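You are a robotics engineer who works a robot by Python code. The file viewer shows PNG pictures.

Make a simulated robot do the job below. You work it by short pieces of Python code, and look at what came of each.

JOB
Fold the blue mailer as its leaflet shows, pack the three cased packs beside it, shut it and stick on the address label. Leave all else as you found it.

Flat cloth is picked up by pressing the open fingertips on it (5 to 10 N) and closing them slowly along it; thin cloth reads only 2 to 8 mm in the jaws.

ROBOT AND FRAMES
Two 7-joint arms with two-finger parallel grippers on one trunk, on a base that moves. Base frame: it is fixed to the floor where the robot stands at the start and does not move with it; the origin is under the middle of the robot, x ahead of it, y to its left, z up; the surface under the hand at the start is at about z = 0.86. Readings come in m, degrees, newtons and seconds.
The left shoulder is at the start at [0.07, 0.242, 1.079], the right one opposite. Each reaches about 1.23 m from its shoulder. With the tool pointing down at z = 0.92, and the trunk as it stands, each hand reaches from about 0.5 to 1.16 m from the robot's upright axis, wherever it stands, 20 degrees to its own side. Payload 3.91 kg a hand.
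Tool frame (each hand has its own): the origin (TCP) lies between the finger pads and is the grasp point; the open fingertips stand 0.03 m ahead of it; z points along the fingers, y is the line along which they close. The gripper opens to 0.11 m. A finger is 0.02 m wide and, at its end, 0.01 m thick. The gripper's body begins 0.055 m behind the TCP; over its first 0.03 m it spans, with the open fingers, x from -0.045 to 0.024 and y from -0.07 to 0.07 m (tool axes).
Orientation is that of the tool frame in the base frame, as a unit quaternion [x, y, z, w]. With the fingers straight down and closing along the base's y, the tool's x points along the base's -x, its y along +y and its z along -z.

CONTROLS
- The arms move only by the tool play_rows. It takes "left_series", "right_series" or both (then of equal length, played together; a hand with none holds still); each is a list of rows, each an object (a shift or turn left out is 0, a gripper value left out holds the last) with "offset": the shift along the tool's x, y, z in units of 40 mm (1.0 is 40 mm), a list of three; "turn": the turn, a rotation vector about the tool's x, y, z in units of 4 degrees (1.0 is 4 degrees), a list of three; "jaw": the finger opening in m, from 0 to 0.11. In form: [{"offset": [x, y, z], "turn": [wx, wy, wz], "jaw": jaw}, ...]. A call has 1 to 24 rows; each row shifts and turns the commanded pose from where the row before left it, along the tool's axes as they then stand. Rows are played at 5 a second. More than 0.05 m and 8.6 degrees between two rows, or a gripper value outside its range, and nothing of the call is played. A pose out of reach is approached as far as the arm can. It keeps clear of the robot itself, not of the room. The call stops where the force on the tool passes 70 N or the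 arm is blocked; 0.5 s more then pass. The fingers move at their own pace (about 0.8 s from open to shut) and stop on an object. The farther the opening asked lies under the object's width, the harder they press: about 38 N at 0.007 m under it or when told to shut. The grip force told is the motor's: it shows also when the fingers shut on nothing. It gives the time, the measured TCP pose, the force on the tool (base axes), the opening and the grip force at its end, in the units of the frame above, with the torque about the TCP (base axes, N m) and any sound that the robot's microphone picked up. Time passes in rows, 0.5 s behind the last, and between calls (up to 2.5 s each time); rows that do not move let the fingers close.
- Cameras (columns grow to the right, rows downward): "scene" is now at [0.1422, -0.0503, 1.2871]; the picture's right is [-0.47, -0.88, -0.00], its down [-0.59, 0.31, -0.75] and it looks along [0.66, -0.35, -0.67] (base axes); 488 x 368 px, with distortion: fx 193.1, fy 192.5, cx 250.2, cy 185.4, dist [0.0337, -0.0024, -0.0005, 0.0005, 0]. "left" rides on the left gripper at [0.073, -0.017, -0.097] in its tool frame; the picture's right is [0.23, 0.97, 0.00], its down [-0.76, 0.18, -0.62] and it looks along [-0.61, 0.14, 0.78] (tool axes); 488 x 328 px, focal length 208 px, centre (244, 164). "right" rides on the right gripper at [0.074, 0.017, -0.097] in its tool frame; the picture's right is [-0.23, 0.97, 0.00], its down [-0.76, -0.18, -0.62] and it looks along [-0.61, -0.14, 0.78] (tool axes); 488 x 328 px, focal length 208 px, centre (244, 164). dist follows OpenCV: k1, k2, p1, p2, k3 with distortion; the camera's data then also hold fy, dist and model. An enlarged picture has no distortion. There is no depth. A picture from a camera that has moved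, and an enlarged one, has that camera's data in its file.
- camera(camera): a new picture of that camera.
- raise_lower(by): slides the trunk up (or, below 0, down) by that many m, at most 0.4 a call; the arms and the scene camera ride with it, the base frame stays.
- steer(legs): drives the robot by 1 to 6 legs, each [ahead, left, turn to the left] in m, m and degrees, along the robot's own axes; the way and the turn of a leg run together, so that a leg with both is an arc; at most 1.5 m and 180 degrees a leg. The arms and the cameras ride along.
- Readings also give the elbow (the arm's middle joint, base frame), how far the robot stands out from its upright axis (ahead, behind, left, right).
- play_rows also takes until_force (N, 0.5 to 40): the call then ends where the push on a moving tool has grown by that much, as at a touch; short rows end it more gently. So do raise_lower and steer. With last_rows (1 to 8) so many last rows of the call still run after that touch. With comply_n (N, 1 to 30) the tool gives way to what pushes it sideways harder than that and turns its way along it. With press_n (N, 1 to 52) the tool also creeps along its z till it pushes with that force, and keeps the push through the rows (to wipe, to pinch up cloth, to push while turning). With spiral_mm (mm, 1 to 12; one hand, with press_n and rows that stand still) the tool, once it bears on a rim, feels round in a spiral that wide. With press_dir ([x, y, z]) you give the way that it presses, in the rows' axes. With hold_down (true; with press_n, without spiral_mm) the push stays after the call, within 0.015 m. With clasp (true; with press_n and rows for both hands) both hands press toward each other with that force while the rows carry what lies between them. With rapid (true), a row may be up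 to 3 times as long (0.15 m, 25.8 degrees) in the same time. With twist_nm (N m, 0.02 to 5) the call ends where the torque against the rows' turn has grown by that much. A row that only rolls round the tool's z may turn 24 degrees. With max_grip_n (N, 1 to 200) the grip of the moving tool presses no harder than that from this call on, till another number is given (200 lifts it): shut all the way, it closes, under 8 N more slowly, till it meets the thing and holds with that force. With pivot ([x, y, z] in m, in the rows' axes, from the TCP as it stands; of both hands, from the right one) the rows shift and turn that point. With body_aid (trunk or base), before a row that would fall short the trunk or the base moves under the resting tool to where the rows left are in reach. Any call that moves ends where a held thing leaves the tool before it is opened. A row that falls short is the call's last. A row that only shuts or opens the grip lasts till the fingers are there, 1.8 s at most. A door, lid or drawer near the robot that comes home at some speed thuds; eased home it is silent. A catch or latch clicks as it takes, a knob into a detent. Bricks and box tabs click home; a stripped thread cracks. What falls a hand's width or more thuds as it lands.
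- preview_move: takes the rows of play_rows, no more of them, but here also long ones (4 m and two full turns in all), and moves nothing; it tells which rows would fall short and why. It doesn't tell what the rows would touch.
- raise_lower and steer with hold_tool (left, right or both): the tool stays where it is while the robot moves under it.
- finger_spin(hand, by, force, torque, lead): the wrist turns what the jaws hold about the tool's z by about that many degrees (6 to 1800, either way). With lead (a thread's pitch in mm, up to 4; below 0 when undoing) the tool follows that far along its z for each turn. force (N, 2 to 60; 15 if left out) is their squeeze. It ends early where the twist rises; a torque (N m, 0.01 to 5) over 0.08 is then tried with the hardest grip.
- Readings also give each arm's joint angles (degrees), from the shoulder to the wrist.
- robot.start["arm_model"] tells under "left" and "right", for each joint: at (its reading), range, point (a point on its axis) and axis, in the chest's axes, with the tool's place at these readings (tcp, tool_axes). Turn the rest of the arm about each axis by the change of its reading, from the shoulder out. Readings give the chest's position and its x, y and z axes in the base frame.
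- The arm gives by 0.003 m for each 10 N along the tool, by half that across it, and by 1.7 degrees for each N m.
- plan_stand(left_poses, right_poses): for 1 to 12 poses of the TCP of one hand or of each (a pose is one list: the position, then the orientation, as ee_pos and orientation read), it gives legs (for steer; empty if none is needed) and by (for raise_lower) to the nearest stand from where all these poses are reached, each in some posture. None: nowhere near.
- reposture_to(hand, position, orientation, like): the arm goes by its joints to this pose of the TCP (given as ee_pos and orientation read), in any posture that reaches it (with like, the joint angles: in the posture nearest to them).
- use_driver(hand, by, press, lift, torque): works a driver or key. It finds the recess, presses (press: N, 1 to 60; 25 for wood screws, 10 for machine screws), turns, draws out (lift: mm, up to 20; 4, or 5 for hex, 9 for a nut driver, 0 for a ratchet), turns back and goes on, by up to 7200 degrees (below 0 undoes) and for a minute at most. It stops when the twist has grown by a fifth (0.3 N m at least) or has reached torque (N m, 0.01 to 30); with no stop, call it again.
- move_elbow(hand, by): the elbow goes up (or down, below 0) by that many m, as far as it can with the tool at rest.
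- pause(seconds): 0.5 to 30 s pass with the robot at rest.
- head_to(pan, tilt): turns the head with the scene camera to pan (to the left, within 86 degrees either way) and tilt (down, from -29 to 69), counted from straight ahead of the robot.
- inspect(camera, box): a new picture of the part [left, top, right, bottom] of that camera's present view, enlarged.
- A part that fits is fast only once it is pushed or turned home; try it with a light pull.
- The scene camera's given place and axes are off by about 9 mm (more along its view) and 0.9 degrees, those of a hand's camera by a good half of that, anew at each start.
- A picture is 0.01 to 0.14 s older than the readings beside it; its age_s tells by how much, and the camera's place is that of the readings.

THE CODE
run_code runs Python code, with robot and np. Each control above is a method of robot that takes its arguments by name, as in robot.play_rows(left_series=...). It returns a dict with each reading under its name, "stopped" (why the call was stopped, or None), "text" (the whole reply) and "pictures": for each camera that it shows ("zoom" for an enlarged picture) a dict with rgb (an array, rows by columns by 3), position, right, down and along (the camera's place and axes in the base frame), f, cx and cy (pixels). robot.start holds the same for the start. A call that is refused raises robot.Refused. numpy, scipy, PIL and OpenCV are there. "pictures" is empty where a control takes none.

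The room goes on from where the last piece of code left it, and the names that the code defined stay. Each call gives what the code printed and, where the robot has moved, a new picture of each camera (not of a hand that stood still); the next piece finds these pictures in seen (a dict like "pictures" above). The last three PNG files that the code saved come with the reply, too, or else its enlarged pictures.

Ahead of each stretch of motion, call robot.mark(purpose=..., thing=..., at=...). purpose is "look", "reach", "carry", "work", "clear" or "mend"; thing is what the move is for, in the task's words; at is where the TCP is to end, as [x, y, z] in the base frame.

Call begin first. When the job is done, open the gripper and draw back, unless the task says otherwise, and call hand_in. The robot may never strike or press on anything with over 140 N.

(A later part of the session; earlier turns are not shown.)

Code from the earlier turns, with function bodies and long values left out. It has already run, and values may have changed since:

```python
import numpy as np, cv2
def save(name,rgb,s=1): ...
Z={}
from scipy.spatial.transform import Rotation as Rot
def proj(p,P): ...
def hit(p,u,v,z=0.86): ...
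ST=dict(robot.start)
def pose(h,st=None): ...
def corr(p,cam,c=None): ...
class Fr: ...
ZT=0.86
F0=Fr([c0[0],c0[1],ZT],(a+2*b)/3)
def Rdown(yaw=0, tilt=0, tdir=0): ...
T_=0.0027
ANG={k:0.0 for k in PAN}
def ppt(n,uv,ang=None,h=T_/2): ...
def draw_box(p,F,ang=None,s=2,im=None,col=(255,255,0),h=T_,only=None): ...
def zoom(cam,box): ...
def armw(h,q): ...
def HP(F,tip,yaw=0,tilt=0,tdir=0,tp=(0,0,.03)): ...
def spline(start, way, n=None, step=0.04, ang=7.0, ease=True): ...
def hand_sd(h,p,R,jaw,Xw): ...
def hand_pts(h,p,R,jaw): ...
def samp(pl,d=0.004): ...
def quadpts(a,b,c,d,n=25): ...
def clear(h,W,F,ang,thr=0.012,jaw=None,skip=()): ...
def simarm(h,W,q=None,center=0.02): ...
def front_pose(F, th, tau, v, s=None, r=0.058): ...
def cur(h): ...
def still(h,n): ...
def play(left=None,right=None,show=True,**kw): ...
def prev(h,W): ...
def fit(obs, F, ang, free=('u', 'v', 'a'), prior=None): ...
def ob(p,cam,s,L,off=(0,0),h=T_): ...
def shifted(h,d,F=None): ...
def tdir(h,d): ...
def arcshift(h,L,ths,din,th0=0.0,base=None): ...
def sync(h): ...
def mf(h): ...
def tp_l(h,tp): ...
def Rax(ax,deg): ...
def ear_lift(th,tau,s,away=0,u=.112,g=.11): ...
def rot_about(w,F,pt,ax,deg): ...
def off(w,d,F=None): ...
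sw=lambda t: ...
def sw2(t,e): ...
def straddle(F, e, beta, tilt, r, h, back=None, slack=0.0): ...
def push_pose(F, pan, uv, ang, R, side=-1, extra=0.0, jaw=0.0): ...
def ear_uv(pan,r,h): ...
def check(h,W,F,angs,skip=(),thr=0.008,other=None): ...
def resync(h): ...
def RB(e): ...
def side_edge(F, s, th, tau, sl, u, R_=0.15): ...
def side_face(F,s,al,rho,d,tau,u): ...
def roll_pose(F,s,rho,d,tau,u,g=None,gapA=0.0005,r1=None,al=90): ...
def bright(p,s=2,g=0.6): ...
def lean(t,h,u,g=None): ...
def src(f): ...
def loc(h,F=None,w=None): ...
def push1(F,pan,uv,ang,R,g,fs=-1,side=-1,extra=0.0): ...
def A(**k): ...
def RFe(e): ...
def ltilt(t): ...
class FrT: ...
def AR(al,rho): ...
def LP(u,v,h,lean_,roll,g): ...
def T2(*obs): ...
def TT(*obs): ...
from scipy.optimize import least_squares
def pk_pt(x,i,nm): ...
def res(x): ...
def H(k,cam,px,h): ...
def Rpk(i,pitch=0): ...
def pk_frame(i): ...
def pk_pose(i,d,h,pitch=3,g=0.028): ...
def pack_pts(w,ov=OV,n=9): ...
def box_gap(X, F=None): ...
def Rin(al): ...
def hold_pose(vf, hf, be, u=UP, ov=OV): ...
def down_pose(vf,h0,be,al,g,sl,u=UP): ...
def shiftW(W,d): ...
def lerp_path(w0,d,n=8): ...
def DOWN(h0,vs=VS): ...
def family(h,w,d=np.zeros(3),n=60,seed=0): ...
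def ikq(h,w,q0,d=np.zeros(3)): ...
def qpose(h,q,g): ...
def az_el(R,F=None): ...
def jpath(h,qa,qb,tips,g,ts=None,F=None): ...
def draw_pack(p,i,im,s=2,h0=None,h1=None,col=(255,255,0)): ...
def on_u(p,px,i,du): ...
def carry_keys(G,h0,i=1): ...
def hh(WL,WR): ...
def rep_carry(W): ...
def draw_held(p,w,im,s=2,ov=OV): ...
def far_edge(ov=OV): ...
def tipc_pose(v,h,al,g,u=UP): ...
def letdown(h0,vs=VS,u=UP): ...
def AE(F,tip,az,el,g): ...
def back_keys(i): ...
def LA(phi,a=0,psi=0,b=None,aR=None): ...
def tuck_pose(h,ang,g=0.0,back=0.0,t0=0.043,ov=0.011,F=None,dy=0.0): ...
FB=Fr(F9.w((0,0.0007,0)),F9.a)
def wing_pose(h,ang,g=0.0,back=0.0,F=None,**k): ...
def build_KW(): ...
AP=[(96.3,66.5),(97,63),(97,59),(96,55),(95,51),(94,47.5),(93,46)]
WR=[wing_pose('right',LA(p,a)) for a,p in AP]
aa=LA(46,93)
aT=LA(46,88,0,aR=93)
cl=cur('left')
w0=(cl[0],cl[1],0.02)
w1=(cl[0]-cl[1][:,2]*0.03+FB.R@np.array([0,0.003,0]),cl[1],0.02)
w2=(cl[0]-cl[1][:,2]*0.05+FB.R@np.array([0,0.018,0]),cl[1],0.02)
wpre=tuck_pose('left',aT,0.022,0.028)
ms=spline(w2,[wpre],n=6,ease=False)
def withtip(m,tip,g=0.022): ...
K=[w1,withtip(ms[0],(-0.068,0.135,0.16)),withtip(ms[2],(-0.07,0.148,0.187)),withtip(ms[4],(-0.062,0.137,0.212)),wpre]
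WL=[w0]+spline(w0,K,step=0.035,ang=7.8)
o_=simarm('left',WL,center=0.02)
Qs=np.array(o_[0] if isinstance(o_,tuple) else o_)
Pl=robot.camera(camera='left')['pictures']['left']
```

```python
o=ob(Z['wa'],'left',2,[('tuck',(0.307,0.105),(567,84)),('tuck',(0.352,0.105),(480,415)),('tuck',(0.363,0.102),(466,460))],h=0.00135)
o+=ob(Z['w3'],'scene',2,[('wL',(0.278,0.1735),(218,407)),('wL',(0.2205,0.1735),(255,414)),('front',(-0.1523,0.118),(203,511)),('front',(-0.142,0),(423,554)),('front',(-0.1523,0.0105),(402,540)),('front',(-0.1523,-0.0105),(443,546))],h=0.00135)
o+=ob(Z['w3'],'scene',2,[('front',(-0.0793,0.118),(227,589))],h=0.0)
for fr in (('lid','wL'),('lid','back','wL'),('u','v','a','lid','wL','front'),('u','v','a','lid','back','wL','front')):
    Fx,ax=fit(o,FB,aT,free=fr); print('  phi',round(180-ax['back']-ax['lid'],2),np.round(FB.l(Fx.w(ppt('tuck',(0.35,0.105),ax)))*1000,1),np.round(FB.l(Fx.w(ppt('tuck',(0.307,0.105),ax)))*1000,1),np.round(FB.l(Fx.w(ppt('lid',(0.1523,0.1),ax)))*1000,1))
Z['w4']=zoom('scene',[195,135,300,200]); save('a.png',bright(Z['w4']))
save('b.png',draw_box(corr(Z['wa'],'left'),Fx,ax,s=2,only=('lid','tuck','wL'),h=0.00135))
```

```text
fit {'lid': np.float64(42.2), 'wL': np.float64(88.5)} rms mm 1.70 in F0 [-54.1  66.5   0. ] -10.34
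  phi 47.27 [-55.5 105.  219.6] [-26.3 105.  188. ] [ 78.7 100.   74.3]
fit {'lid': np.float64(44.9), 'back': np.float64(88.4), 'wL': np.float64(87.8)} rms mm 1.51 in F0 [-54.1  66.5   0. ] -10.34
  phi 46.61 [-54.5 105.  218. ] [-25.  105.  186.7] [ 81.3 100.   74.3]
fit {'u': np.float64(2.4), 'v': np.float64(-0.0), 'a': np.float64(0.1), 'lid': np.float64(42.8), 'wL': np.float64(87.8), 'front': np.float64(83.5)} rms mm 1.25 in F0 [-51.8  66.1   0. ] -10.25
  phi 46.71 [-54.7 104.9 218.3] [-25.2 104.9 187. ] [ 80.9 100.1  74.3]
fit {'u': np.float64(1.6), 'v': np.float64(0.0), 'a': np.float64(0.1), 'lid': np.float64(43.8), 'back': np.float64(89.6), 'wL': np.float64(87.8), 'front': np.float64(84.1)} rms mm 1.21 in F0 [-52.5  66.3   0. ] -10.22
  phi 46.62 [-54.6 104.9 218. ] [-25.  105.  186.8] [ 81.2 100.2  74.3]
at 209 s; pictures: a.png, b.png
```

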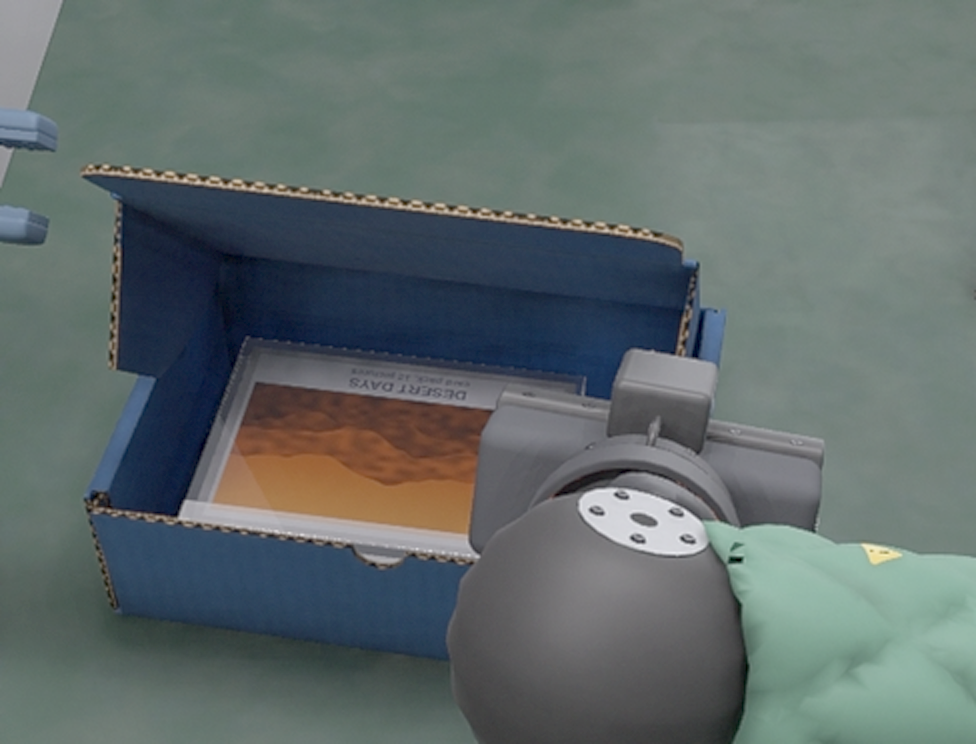

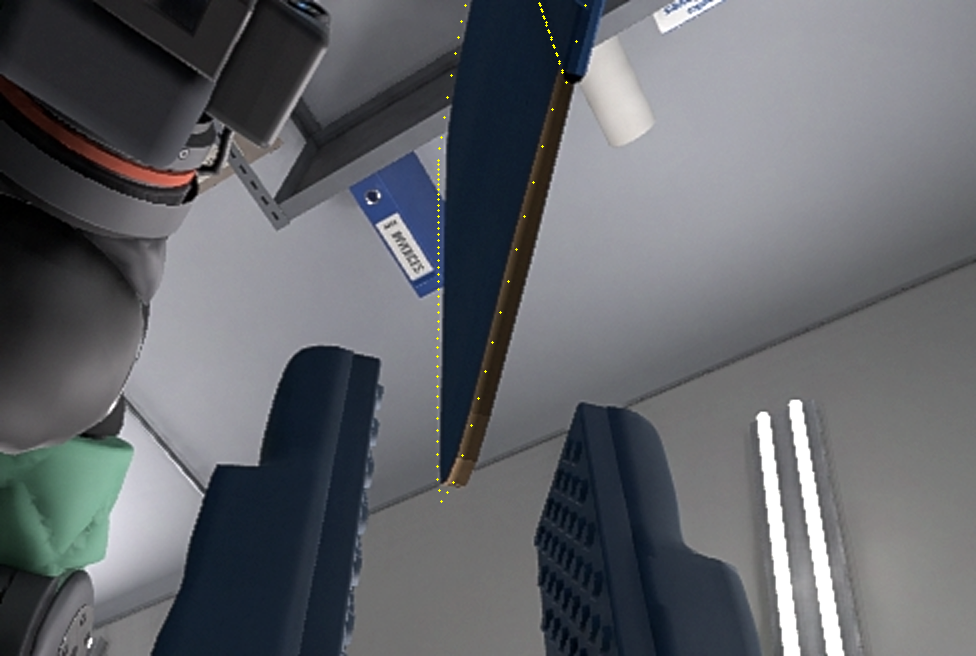

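```python
FB=Fx; ANG.update(front=84.0)
def LB(phi,psi,b=89.8): return A(back=b,lid=180-b-phi,wL=88,wR=88,tuck=psi)
aT=LB(46.8,0,89.6)
TOV=0.012
sync('left')
gT=tuck_pose('left',aT,0.022,ov=TOV)
WG=[tuck_pose('left',aT,0.022,0.016,ov=TOV),tuck_pose('left',aT,0.020,0.004,ov=TOV),gT[:2]+(0.012,),gT[:2]+(0.0,)]
TS=np.array([(0,46.8),(20,45.5),(40,43.5),(60,40.5),(80,36),(94,32),(100,29)])
s_=np.r_[0,np.cumsum(np.abs(np.diff(TS[:,0]-TS[:,1])))]; s_/=s_[-1]
ts=np.r_[0.02,0.06,np.linspace(0.12,0.94,14),0.985,1.0]
PP_=[(np.interp(t,s_,TS[:,0]),np.interp(t,s_,TS[:,1])) for t in ts]
NW=6
PPs=[(0,46.8)]*NW+PP_
WL=[tuck_pose('left',LB(p,ps,np.interp(ps,(0,20),(89.6,89.8))),ov=TOV) for ps,p in PPs]
resync('right'); cr=cur('right')
w0=(cr[0],cr[1],0.02)
K=[(cr[0]-cr[1][:,2]*0.032+FB.R@np.array([0,-0.003,0]),cr[1],0.02),HP(FB,(-0.068,-0.15,0.15),0,57,180)+(0.015,),HP(FB,(-0.04,-0.18,0.19),0,36,185)+(0.0,),HP(FB,(-0.012,-0.135,0.205),0,20,185)+(0.0,),HP(FB,(-0.012,-0.06,0.19),0,15,180)+(0.0,),HP(FB,(-0.020,-0.012,0.155),0,14,180)+(0.0,)]
WR=[w0]+spline(w0,K,n=17); WR+= [WR[-1]]*(len(WL)-len(WR))
print(len(WL),len(WR))
for wl,wr,(ps,p) in zip(WL,WR,PPs):
    a=LB(p,ps); print(round(ps),round(p),loc('left',w=wl)[0],clear('left',wl,FB,a,thr=0.008,skip=('tuck',)),loc('right',w=wr)[0],clear('right',wr,FB,a,thr=0.02))
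prev('left',WG[:1]+WL[NW:]); prev('right',WR)
```

```text
24 24
0 47 [-55.5  93.  218.5] {} [ -22.8 -106.7  120.7] {'f+:wR': 12.7, 'f-:wR': 2.1}
0 47 [-55.5  93.  218.5] {} [ -38.6 -106.   126.9] {'f+:wR': 13.6, 'f-:wR': 1.7}
0 47 [-55.5  93.  218.5] {} [ -58.2 -114.   136.9] {'f+:wR': 12.2, 'f-:wR': 14.3}
0 47 [-55.5  93.  218.5] {} [ -67.9 -138.3  144.9] {}
0 47 [-55.5  93.  218.5] {} [ -66.3 -154.3  153.3] {}
0 47 [-55.5  93.  218.5] {} [ -60.4 -165.1  162.9] {}
2 47 [-57.1  93.  217. ] {} [ -53.2 -174.2  172.9] {}
7 46 [-60.1  93.  213.8] {} [ -46.1 -179.8  182.1] {}
13 46 [-64.1  93.  208.7] {} [ -40.4 -180.2  189.5] {}
20 45 [-67.8  93.  203. ] {} [ -33.6 -173.4  195.7] {}
27 45 [-71.2  93.  196.5] {} [ -23.7 -159.4  201.6] {}
34 44 [-73.8  93.  189.8] {} [ -14.6 -142.3  204.9] {}
40 43 [-75.7  93.  182.9] {} [  -9.5 -123.3  204. ] {}
47 42 [-77.4  93.  175.4] {} [ -8.9 -95.4 199.3] {}
53 41 [-78.4  93.  168. ] {} [-11.2 -66.5 192.1] {'f+:lid': 18.3, 'f-:lid': 18.3, 'f+:tuck': 18.6, 'f-:tuck': 18.6}
60 41 [-78.6  93.  160.6] {} [-14.  -42.8 181.6] {'f+:lid': 11.3, 'f-:lid': 11.3, 'f+:tuck': 13.6, 'f-:tuck': 13.6}
66 39 [-78.8  93.  152.7] {} [-17.7 -21.1 164.1] {'f+:lid': -0.1, 'f-:lid': -0.1, 'f+:tuck': 8.7, 'f-:tuck': 8.7}
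72 38 [-78.2  93.  145. ] {} [-20. -12. 155.] {'f+:lid': -4.3, 'f-:lid': -4.3, 'f+:tuck': 7.2, 'f-:tuck': 7.2}
78 36 [-77.   93.  137.7] {} [-20. -12. 155.] {'f+:lid': -1.8, 'f-:lid': -1.8, 'f+:tuck': 10.1, 'f-:tuck': 10.1}
84 35 [-75.5  93.  130.3] {'f-:wL': 8.0} [-20. -12. 155.] {'f+:lid': 1.0, 'f-:lid': 1.0, 'f+:tuck': 13.3, 'f-:tuck': 13.3}
90 33 [-73.6  93.  123.2] {'f-:wL': 5.0} [-20. -12. 155.] {'f+:lid': 4.5, 'f-:lid': 4.5, 'f+:tuck': 16.6, 'f-:tuck': 16.6}
95 31 [-71.4  93.  116.2] {'f-:wL': 2.9} [-20. -12. 155.] {'f+:lid': 8.8, 'f-:lid': 8.8}
99 30 [-70.2  93.  110.5] {'f-:wL': 1.6} [-20. -12. 155.] {'f+:lid': 12.8, 'f-:lid': 12.8}
100 29 [-69.7  93.  108.7] {'f-:wL': 0.9} [-20. -12. 155.] {'f+:lid': 14.2, 'f-:lid': 14.2}
left preview: every row is in reach
right preview: every row is in reach
at 209 s; pictures: scene
```

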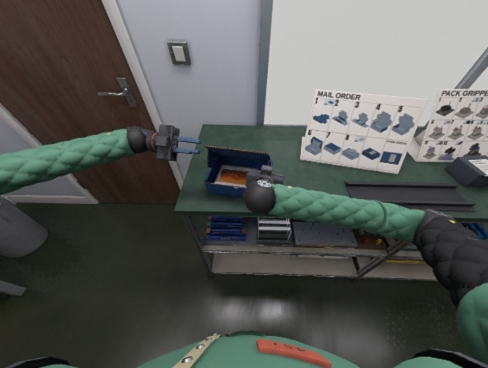

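```python
tail=spline(WR[11],[HP(FB,(-0.010,-0.09,0.202),0,16,182)+(0.0,),HP(FB,(-0.014,-0.04,0.188),0,14,180)+(0.0,),HP(FB,(-0.020,-0.012,0.158),0,14,180)+(0.0,)],n=12,ease=False)
WR=WR[:12]+tail
ok=True
for wl,wr,(ps,p) in zip(WL,WR,PPs):
    c=clear('right',wr,FB,LB(p,ps),thr=0.012,skip=('wR',))
    if c: print(round(ps),c); ok&=all(v>6 for v in c.values())
if ok:
    robot.mark(purpose='reach',thing="mailer's tuck flap",at=[float(x) for x in gT[0]])
    r=play(left=WG)
    Z['wa']=zoom('left',[170,50,320,170]); save('b.png',bright(Z['wa']))
    if ST['left_finger_gap']>0.001 and not r['stopped']:
        robot.mark(purpose='work',thing="mailer's tuck flap",at=[float(x) for x in WL[-1][0]])
        r=play(left=WL,right=WR)
        aa=LB(29,100)
        Pl=robot.camera(camera='left')['pictures']['left']; Pm=robot.camera(camera='right')['pictures']['right']
        Z['w5']=zoom('scene',[195,135,300,210])
        save('a.png',draw_box(corr(Pl,'left'),FB,aa,s=2,only=('lid','tuck','wL','front','tL'),h=0.00135))
        save('c.png',draw_box(corr(Z['w5'],'scene'),FB,aa,s=2,only=('lid','tuck','front'),h=0.00135))
```

```text
t 211.2 stopped: None
  >> left joints allow a turn about the tool's z of: [250.0, -170.0]
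   left tip [-54.9  92.2 217.9] z [ 0.011 -1.     0.008] F [ 0.2  1.5 -0.3] M [ 0.19  0.06 -0.02] gap 0.0018 grip 37.5 q [ 65.  60. -81. 109.  -9.  52.  37.] elb [-0.47  0.59  0.3 ]
   meas-cmd left [ 0.3 -0.8 -0.8] deg 0.79
t 217.5 stopped: None
  >> left joints allow a turn about the tool's z of: [120.0, -300.0]
  >> right joints allow a turn about the tool's z of: [80.0, -270.0]
   left tip [-69.9  91.2 109.4] z [ 0.012 -1.     0.005] F [-1.   1.8  0. ] M [0.28 0.19 0.02] gap 0.0018 grip 37.9 q [ 38.  53. -55. 105. -28.  57. -74.] elb [-0.52  0.54  0.16]
   right tip [-18.8 -12.7 155.2] z [ 0.244 -0.01  -0.97 ] F [ 0.2 -0.8  0.2] M [0.01 0.02 0.02] gap 0.0 grip 29.4 q [ 78.  29. -82. 116.  67. -99.  96.] elb [-0.05 -0.51  0.32]
   meas-cmd left [-0.5 -1.8  0.5] deg 0.99
   meas-cmd right [ 1.1 -0.4 -2.8] deg 0.61
at 218 s; pictures: scene, right, left, b.png, a.png, c.png
```

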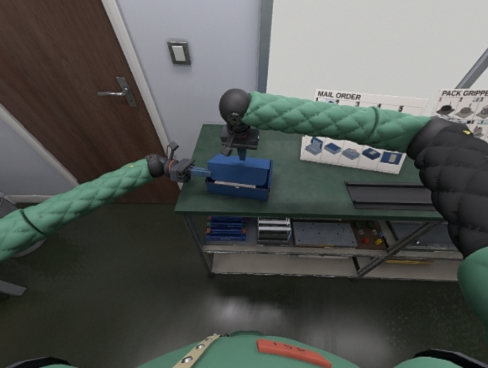

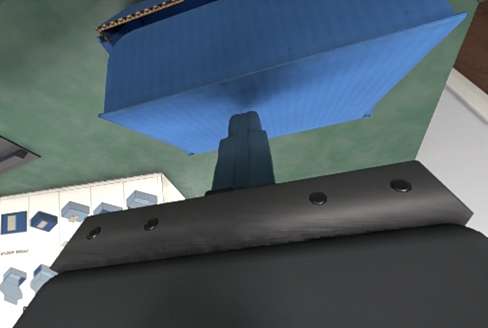

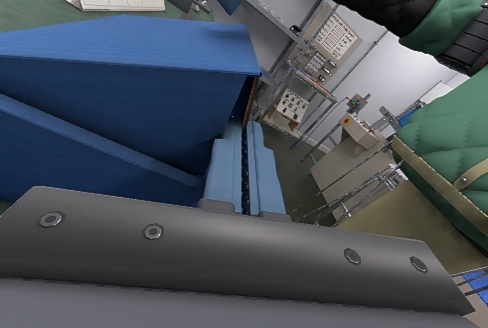

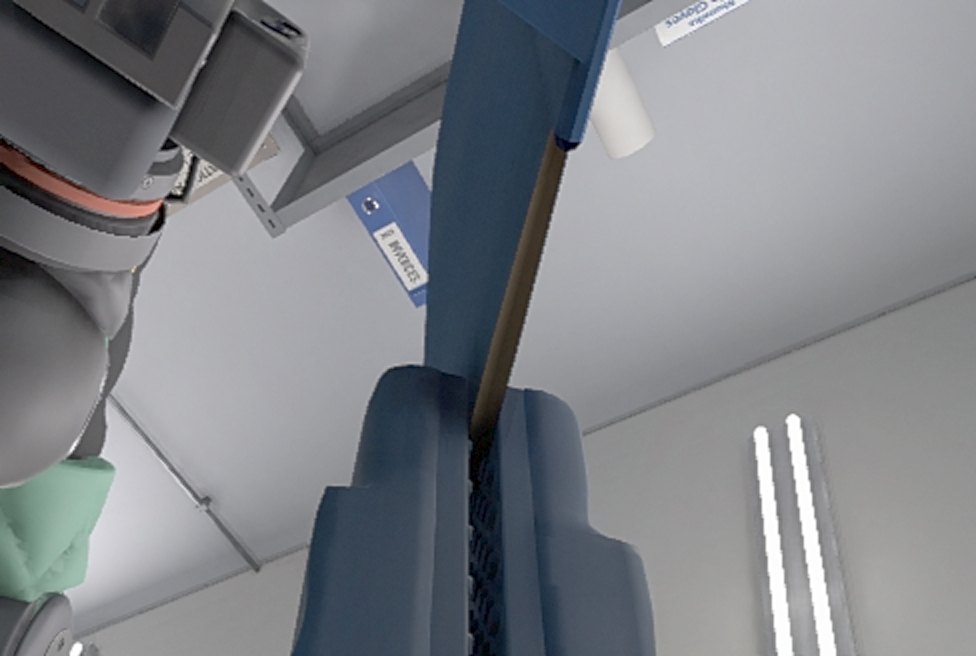

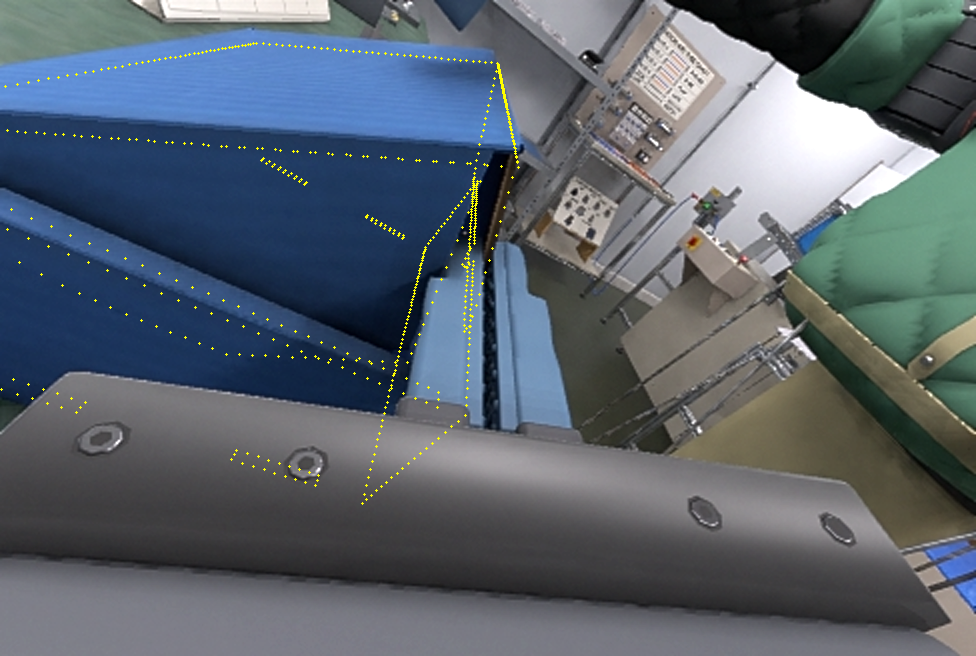

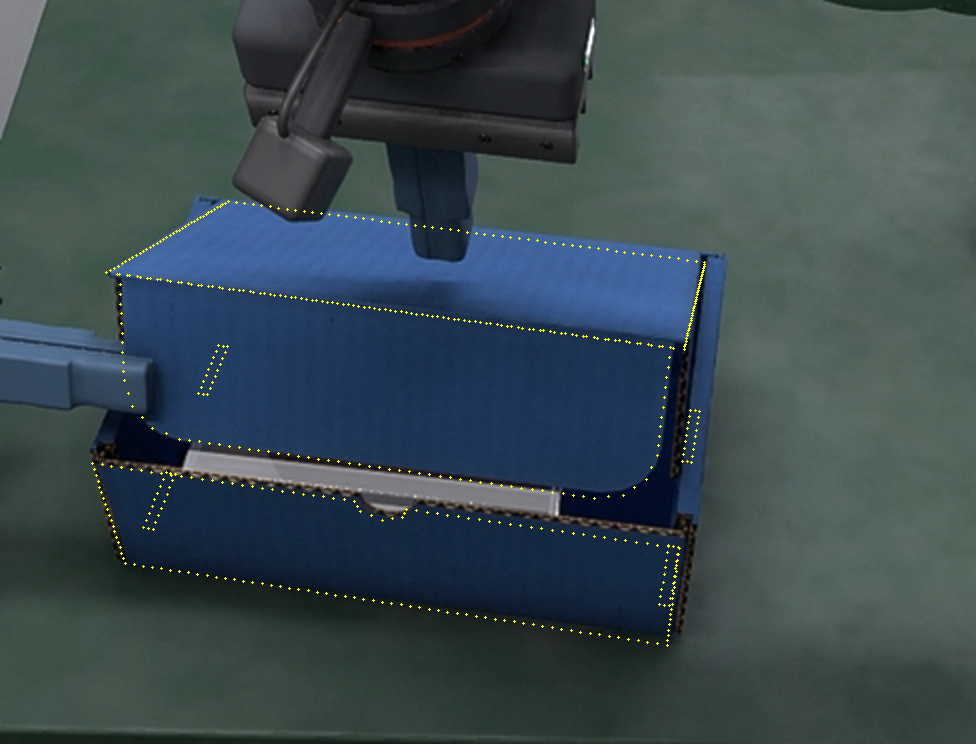

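```python
class Fr6:
    def __init__(s,F,x):
        s.R=F.R@Rot.from_rotvec(np.radians(x[3:6])).as_matrix(); s.c=F.c+F.R@(np.array(x[:3])/1000); s.a=np.arctan2(s.R[1,0],s.R[0,0])
    def w(s,p): return np.asarray(p,float)@s.R.T+s.c
    def l(s,p): return (np.asarray(p,float)-s.c)@s.R
def fit6(O,F,ang,free,tilt=True):
    def mk(x):
        y=np.array(x[:6]); 
        if not tilt: y[2:5]=0
        a=dict(ang); a.update({k:ang[k]+d for k,d in zip(free,x[6:])}); return Fr6(F,y),a
    def res(x):
        Ff,a=mk(x); r=[]
        for p,pan,uv,px,h in O:
            X=Ff.w(ppt(pan,uv,a,h=h)); r+=list((np.array(proj(p,X)).ravel()[:2]-np.array(px)/2)*np.linalg.norm(X-p['position'])/p['f']*1000)
        return np.r_[r,0.02*np.array(x),0.3*x[2]]
    s=least_squares(res,np.zeros(6+len(free)),loss='soft_l1'); Ff,a=mk(s.x); rr=res(s.x)[:2*len(O)].reshape(-1,2)
    print('fit6',np.round(s.x[:6],1),{k:round(a[k],1) for k in free},'rms',round(np.sqrt((rr**2).mean()),2),[(o[1],o[2],np.round(e,1).tolist()) for o,e in zip(O,rr) if abs(e).max()>1.5])
    return Ff,a
ps=corr(Z['w5'],'scene'); pr=corr(Pm,'right'); pl=corr(Pl,'left'); m=0.00135
O=[(ps,'front',(-0.1523,0.118),(96,461),m),(ps,'front',(-0.1523,-0.118),(681,534),m),(ps,'front',(-0.142,0),(385,514),m),(ps,'front',(-0.1523,0.0105),(357,494),m),(ps,'front',(-0.1523,-0.0105),(413,503),m),(ps,'front',(-0.0793,0.118),(124,564),0),(ps,'front',(-0.0793,-0.118),(677,632),0),
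   (ps,'lid',(0.307,0.11),(108,272),m),(ps,'lid',(0.307,-0.11),(685,346),m),(ps,'lid',(0.1523,0.11),(225,200),m),(ps,'lid',(0.1523,-0.11),(703,257),m),(ps,'tuck',(0.3745,0.083),(178,437),m),(ps,'tuck',(0.3745,-0.083),(600,493),m),
   (pr,'lid',(0.307,-0.11),(198,232),m),(pr,'lid',(0.307,0.11),(933,26),m),(pr,'front',(-0.1523,-0.118),(196,62),m),(pl,'lid',(0.307,0.11),(521,149),m),(pl,'lid',(0.307,-0.11),(493,52),m),(pl,'lid',(0.1523,-0.11),(250,31),m)]
for tilt in (False,True):
    Ff,af=fit6(O,FB,LB(29,100),('front','back','lid','tuck'),tilt)
    print('  phi',round(180-af['back']-af['lid'],1),'tuck tip outer',np.round(ppt('tuck',(0.3745,0),af,h=0)*1000,1),'wall inner top',np.round(ppt('front',(-0.1523,0.05),af,h=T_)*1000,1),'pinch pt',np.round(Ff.l(pose('left')[0]+pose('left')[1][:,2]*0.03)*1000,1))
    if not tilt: Fq,aq=Ff,af
save('a.png',draw_box(pr,Ff,af,s=2,only=('lid','tuck','front','tR'),h=m)); save('b.png',draw_box(pl,Ff,af,s=2,only=('lid','tuck','wL','tL'),h=0.0))
Z['w6']=zoom('right',[80,0,200,80]); save('c.png',bright(Z['w6']))
```

```text
fit6 [ 4.5  0.7  0.  -0.   0.   1.2] {'front': np.float64(84.3), 'back': np.float64(91.7), 'lid': np.float64(58.9), 'tuck': np.float64(98.3)} rms 1.79 [('front', (-0.0793, 0.118), [1.9, -0.7]), ('front', (-0.0793, -0.118), [-2.6, 1.3]), ('lid', (0.307, -0.11), [0.8, -2.5]), ('lid', (0.307, 0.11), [2.8, 0.7]), ('lid', (0.307, 0.11), [-0.3, 3.7]), ('lid', (0.307, -0.11), [-0.4, 4.0]), ('lid', (0.1523, -0.11), [-1.7, 6.7])]
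  phi 29.4 tuck tip outer [-83.3   0.   87.6] wall inner top [-85.2  50.   74.1] pinch pt [-72.5  92.  109.4]
fit6 [ 5.7  0.1  0.1 -0.4 -1.   1. ] {'front': np.float64(84.9), 'back': np.float64(91.2), 'lid': np.float64(59.0), 'tuck': np.float64(97.5)} rms 1.59 [('front', (-0.0793, 0.118), [3.1, -0.4]), ('front', (-0.0793, -0.118), [-2.1, 0.9]), ('lid', (0.307, -0.11), [0.3, -3.0]), ('lid', (0.1523, -0.11), [-0.4, -2.5]), ('lid', (0.307, 0.11), [3.0, 0.5]), ('lid', (0.307, 0.11), [-0.8, 4.2]), ('lid', (0.307, -0.11), [0.5, 3.2]), ('lid', (0.1523, -0.11), [-1.3, 3.5])]
  phi 29.8 tuck tip outer [-83.3   0.   89.4] wall inner top [-84.4  50.   74.2] pinch pt [-72.   91.7 111.1]
at 218 s; pictures: a.png, b.png, c.png
```

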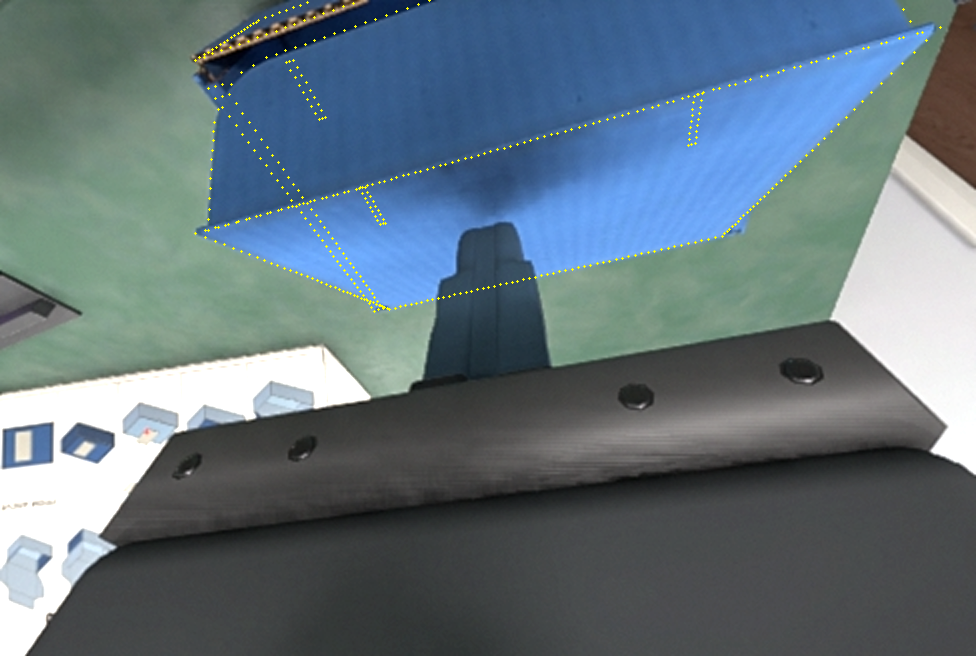

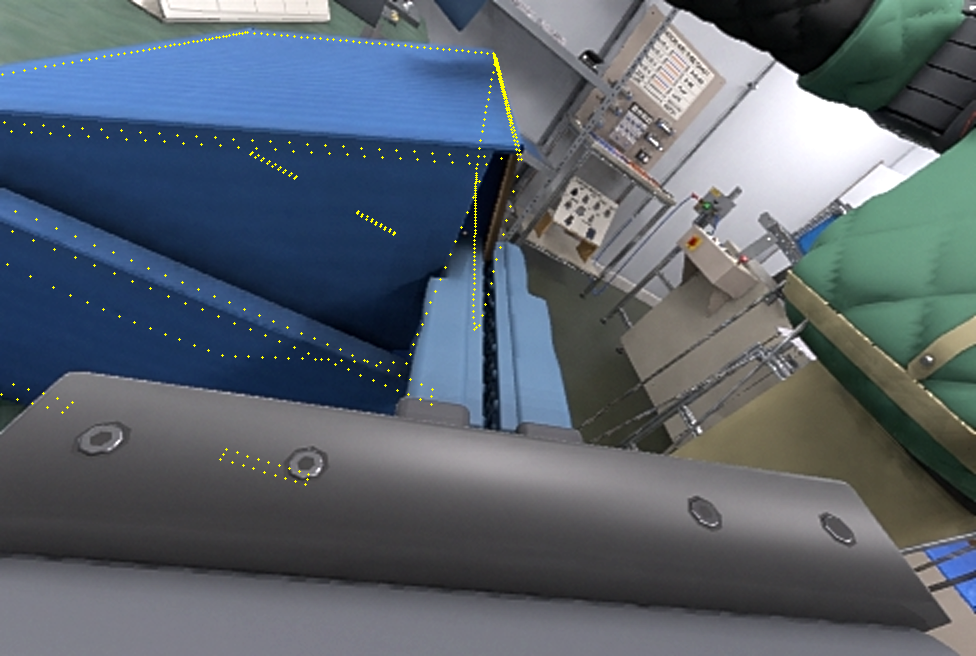

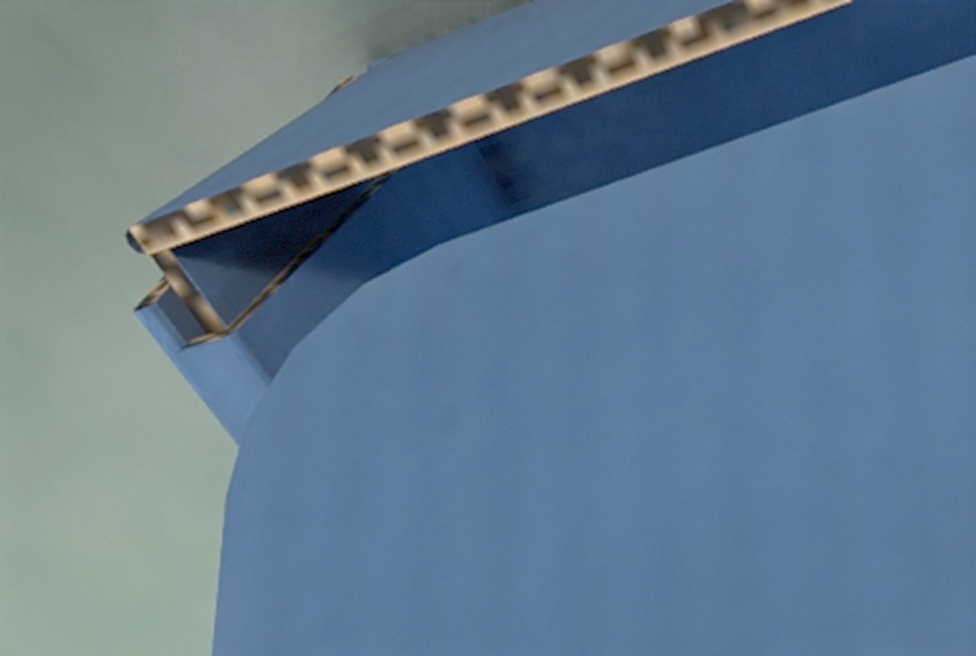

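```python
p6=corr(Z['w6'],'right')
def HB(p,px,h,F=None): return np.round((F or Fq).l(hit(p,px[0]/2,px[1]/2,ZT+h))*1000,1)
print('cam',np.round(Fq.l(p6['position'])*1000))
print('wall inner',HB(p6,(500,130),0.0743),HB(p6,(800,18),0.0743),'outer',HB(p6,(500,92),0.0743))
for h in (0.086,0.089,0.092): print('tuck tip',h,HB(p6,(560,203),h),HB(p6,(950,64),h))
p5=corr(Z['w5'],'scene')
# tuck tip edge from the scene view, on the plane the right camera gives
for px in ((300,456),(560,490)):
    for h in (0.086,0.089,0.092): print(px,h,HB(p5,px,h),end='; ')
    print()
print('wall scene',HB(p5,(300,486),0.0743),HB(p5,(560,518),0.0743))
```

```text
cam [-124.    6.  267.]
wall inner [-85.2 -77.9  74.3] [-85.5 -46.3  74.3] outer [-87.9 -76.   74.3]
tuck tip 0.086 [-81.1 -71.2  86. ] [-81.3 -32.2  86. ]
tuck tip 0.089 [-81.9 -69.9  89. ] [-82.  -31.5  89. ]
tuck tip 0.092 [-82.6 -68.6  92. ] [-82.7 -30.9  92. ]
(300, 456) 0.086 [-81.8  34.9  86. ]; (300, 456) 0.089 [-84.4  34.   89. ]; (300, 456) 0.092 [-87.1  33.1  92. ]; 
(560, 490) 0.086 [-82.3 -68.4  86. ]; (560, 490) 0.089 [-85.  -68.6  89. ]; (560, 490) 0.092 [-87.6 -68.9  92. ]; 
wall scene [-87.2  34.5  74.3] [-86.5 -69.3  74.3]
at 218 s; pictures: none, as the robot has not moved
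```

```python
FB=Fr(Fq.c,Fq.a); ANG.update(front=84.3)
HG=(0.0774,0,0.0743)
cl=cur('left'); sync('right')
tipn=FB.l(pose('left')[0]+pose('left')[1][:,2]*0.03)
def lowL(d,e):
    w=rot_about(cl,FB,HG,(0,1,0),-d)
    t=FB.l(w[0]+w[1][:,2]*0.03)
    return rot_about(w,FB,t+np.array([0.012,0,0.04]),(0,1,0),-e)
WL=[lowL(d,e) for d,e in ((0.6,0.2),(1.9,0.6),(3.4,0.8),(4.9,0.8),(6.2,0.5),(6.9,0.3),(7.0,0.3))]
print(tipn,[loc('left',w=w)[0] for w in WL[::2]])
def lidpress(phi,extra=0.0,r=0.112,v=-0.005,ln=3,b=91.5): return push_pose(FB,'lid',(0.1523+r,v),LB(phi,95,b),FB.R@Rdown(0,ln,180),extra=extra)
WR=spline(cur('right'),[lidpress(24,-0.008,ln=7),lidpress(22.1,-0.003)],n=7)
print([loc('right',w=w)[0] for w in WR[::2]])
robot.mark(purpose='work',thing="mailer's tuck flap",at=[float(x) for x in WL[-1][0]])
r=play(left=WL,right=WR,until_force=5)
Pl=robot.camera(camera='left')['pictures']['left']; Pm=robot.camera(camera='right')['pictures']['right']
Z['w5']=zoom('scene',[195,140,300,215])
save('c.png',bright(Z['w5'])); save('a.png',bright(Pl)); save('b.png',bright(Pm))
```

```text
[-0.07252855  0.09201932  0.10935429] [array([-72.6,  93.8, 107.1]), array([-73.6,  93.8,  99.6]), array([-74.8,  93.8,  92.2]), array([-75.2,  93.8,  90.1])]
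[array([-22. , -10.9, 151.5]), array([-18.7,  -6.3, 139.6]), array([-20. ,  -4.7, 130. ]), array([-23.1,  -5. , 124.4])]
t 220.3 stopped: None
  >> left joints allow a turn about the tool's z of: [120.0, -310.0]
  >> right joints allow a turn about the tool's z of: [90.0, -260.0]
   left tip [-75.4  92.   92.4] z [-0.009 -1.     0.002] F [-0.4 -1.7  0.8] M [0.34 0.15 0.  ] gap 0.0018 grip 38.4 q [ 35.  52. -54. 104. -30.  58. -82.] elb [-0.52  0.55  0.14]
   right tip [-22.5  -5.7 124.7] z [ 0.058 -0.013 -0.998] F [-0.2 -0.4  0.1] M [ 0.   -0.01 -0.03] gap 0.0 grip 28.9 q [ 75.  28. -80. 111.  75. -98.  91.] elb [-0.07 -0.5   0.3 ]
   meas-cmd left [-0.6 -1.9  2.2] deg 0.86
   meas-cmd right [ 0.5 -0.4  0.2] deg 0.79
at 220 s; pictures: scene, right, left, c.png, a.png, b.png
```

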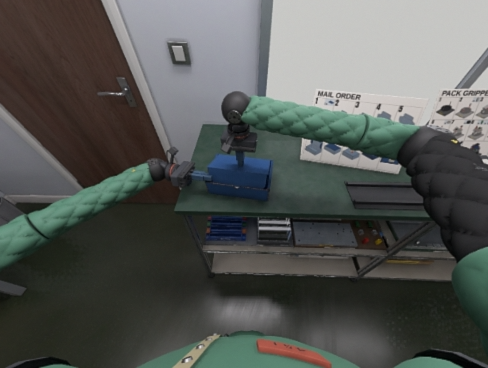

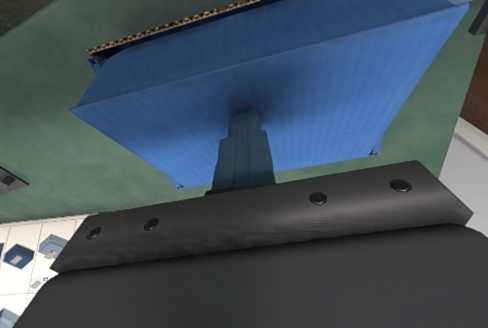

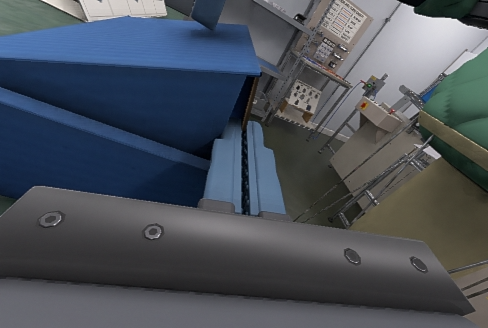

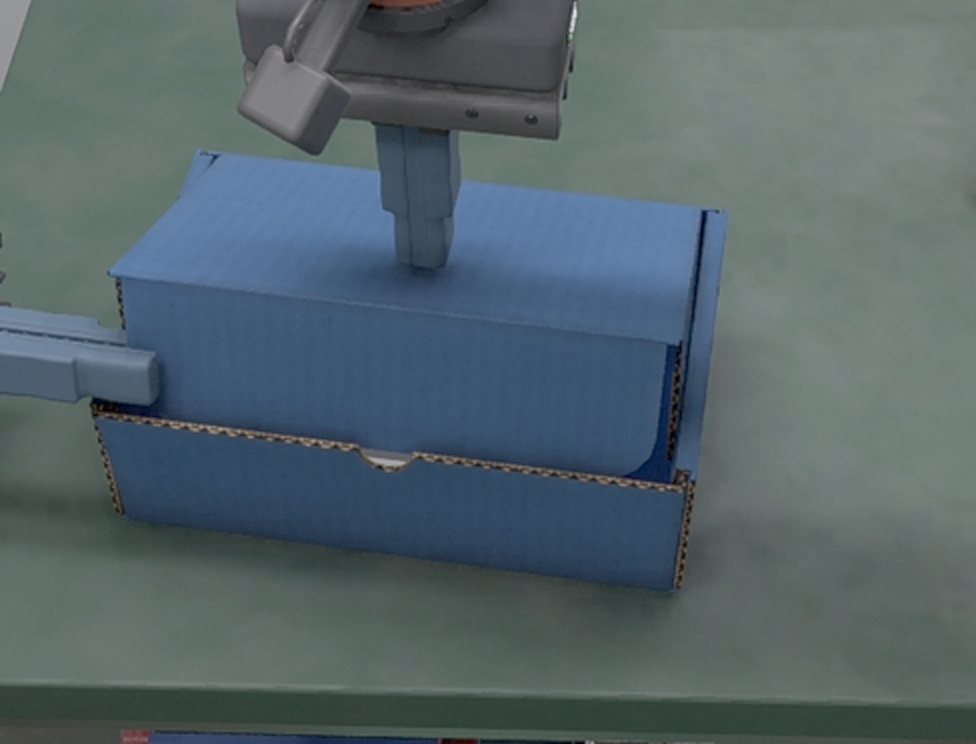

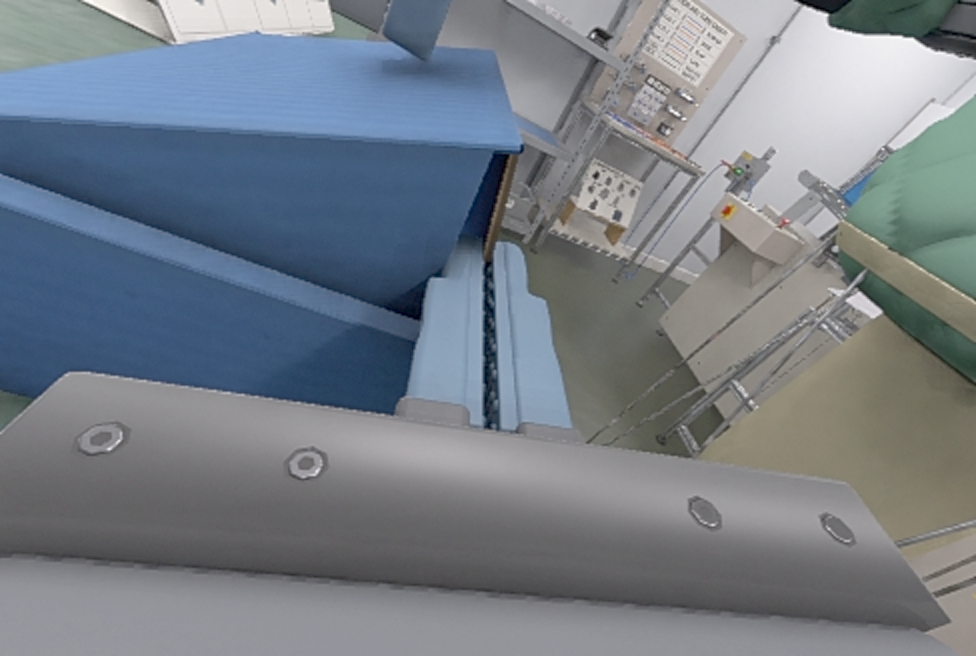

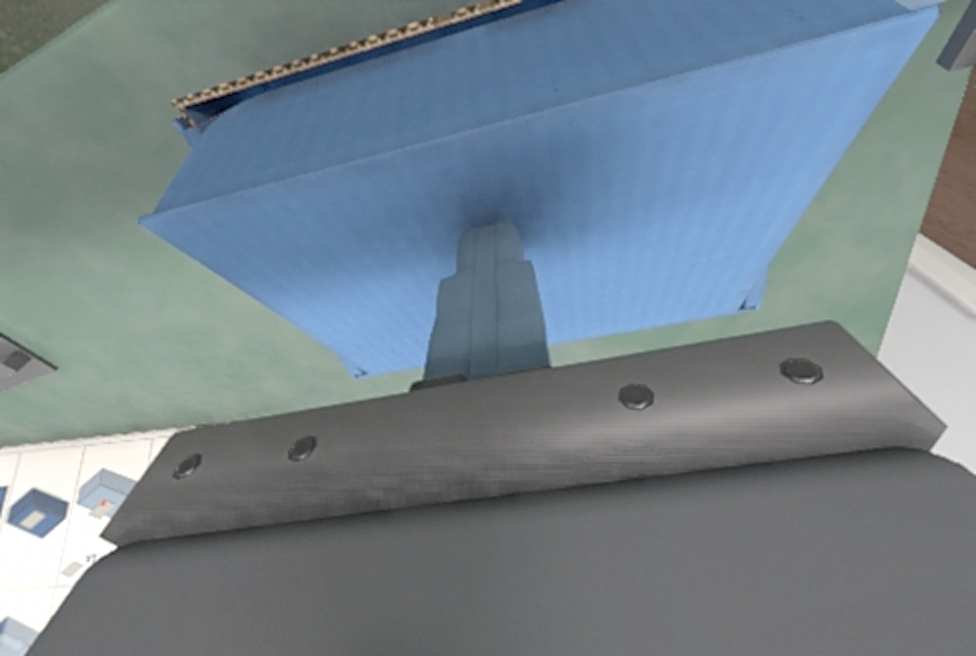

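```python
cl=cur('left'); cr=cur('right')
l1=(cl[0]+np.array([0,0,-0.0012]),cl[1],0.0)
yo=cl[1][:,1]*np.sign(-(FB.R.T@cl[1][:,1])[0])   # towards the robot
l2=(l1[0]+yo*0.0022,cl[1],0.0075)
l3=(l2[0]-cl[1][:,2]*0.004,cl[1],0.0075)
l4=(l2[0]-cl[1][:,2]*0.022+np.array([0,0,0.001]),cl[1],0.0075)
l5=(l2[0]-cl[1][:,2]*0.045+np.array([0,0,0.008]),cl[1],0.0075)
r1=(cr[0]+np.array([0,0,-0.003]),cr[1],0.0); r2=(cr[0]+np.array([0,0,-0.005]),cr[1],0.0)
print(np.round(FB.R.T@yo,2))
robot.mark(purpose='clear',thing="mailer's tuck flap",at=[float(x) for x in l5[0]])
r=play(left=[l1,l1,l2,l3,l4,l5],right=[r1,r2,r2,r2,r2,r2])
Z['w5']=zoom('scene',[195,140,300,215]); Pm=robot.camera(camera='right')['pictures']['right']; Pl=robot.camera(camera='left')['pictures']['left']
save('c.png',bright(Z['w5'])); save('a.png',bright(Pl)); save('b.png',bright(Pm))
```

```text
[-0.98  0.02  0.2 ]
t 222.0 stopped: None
  >> left joints allow a turn about the tool's z of: [120.0, -300.0]
  >> right joints allow a turn about the tool's z of: [90.0, -260.0]
   left tip [-75.6 138.2  99.8] z [-0.006 -1.     0.011] F [ 0.6 -0.5  0.1] M [-0.    0.01 -0.01] gap 0.0074 grip 0.0 q [ 34.  55. -51. 103. -28.  62. -83.] elb [-0.53  0.56  0.16]
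   right tip [-25.4  -5.6 120.5] z [ 0.056 -0.015 -0.998] F [0.6 0.1 1.3] M [0.05 0.01 0.02] gap 0.0 grip 29.1 q [ 75.  28. -80. 111.  74. -98.  91.] elb [-0.07 -0.51  0.29]
   meas-cmd left [ 0.4 -0.6  1.9] deg 1.23
   meas-cmd right [-2.3 -0.1  1. ] deg 0.90
at 222 s; pictures: scene, right, left, c.png, a.png, b.png
```

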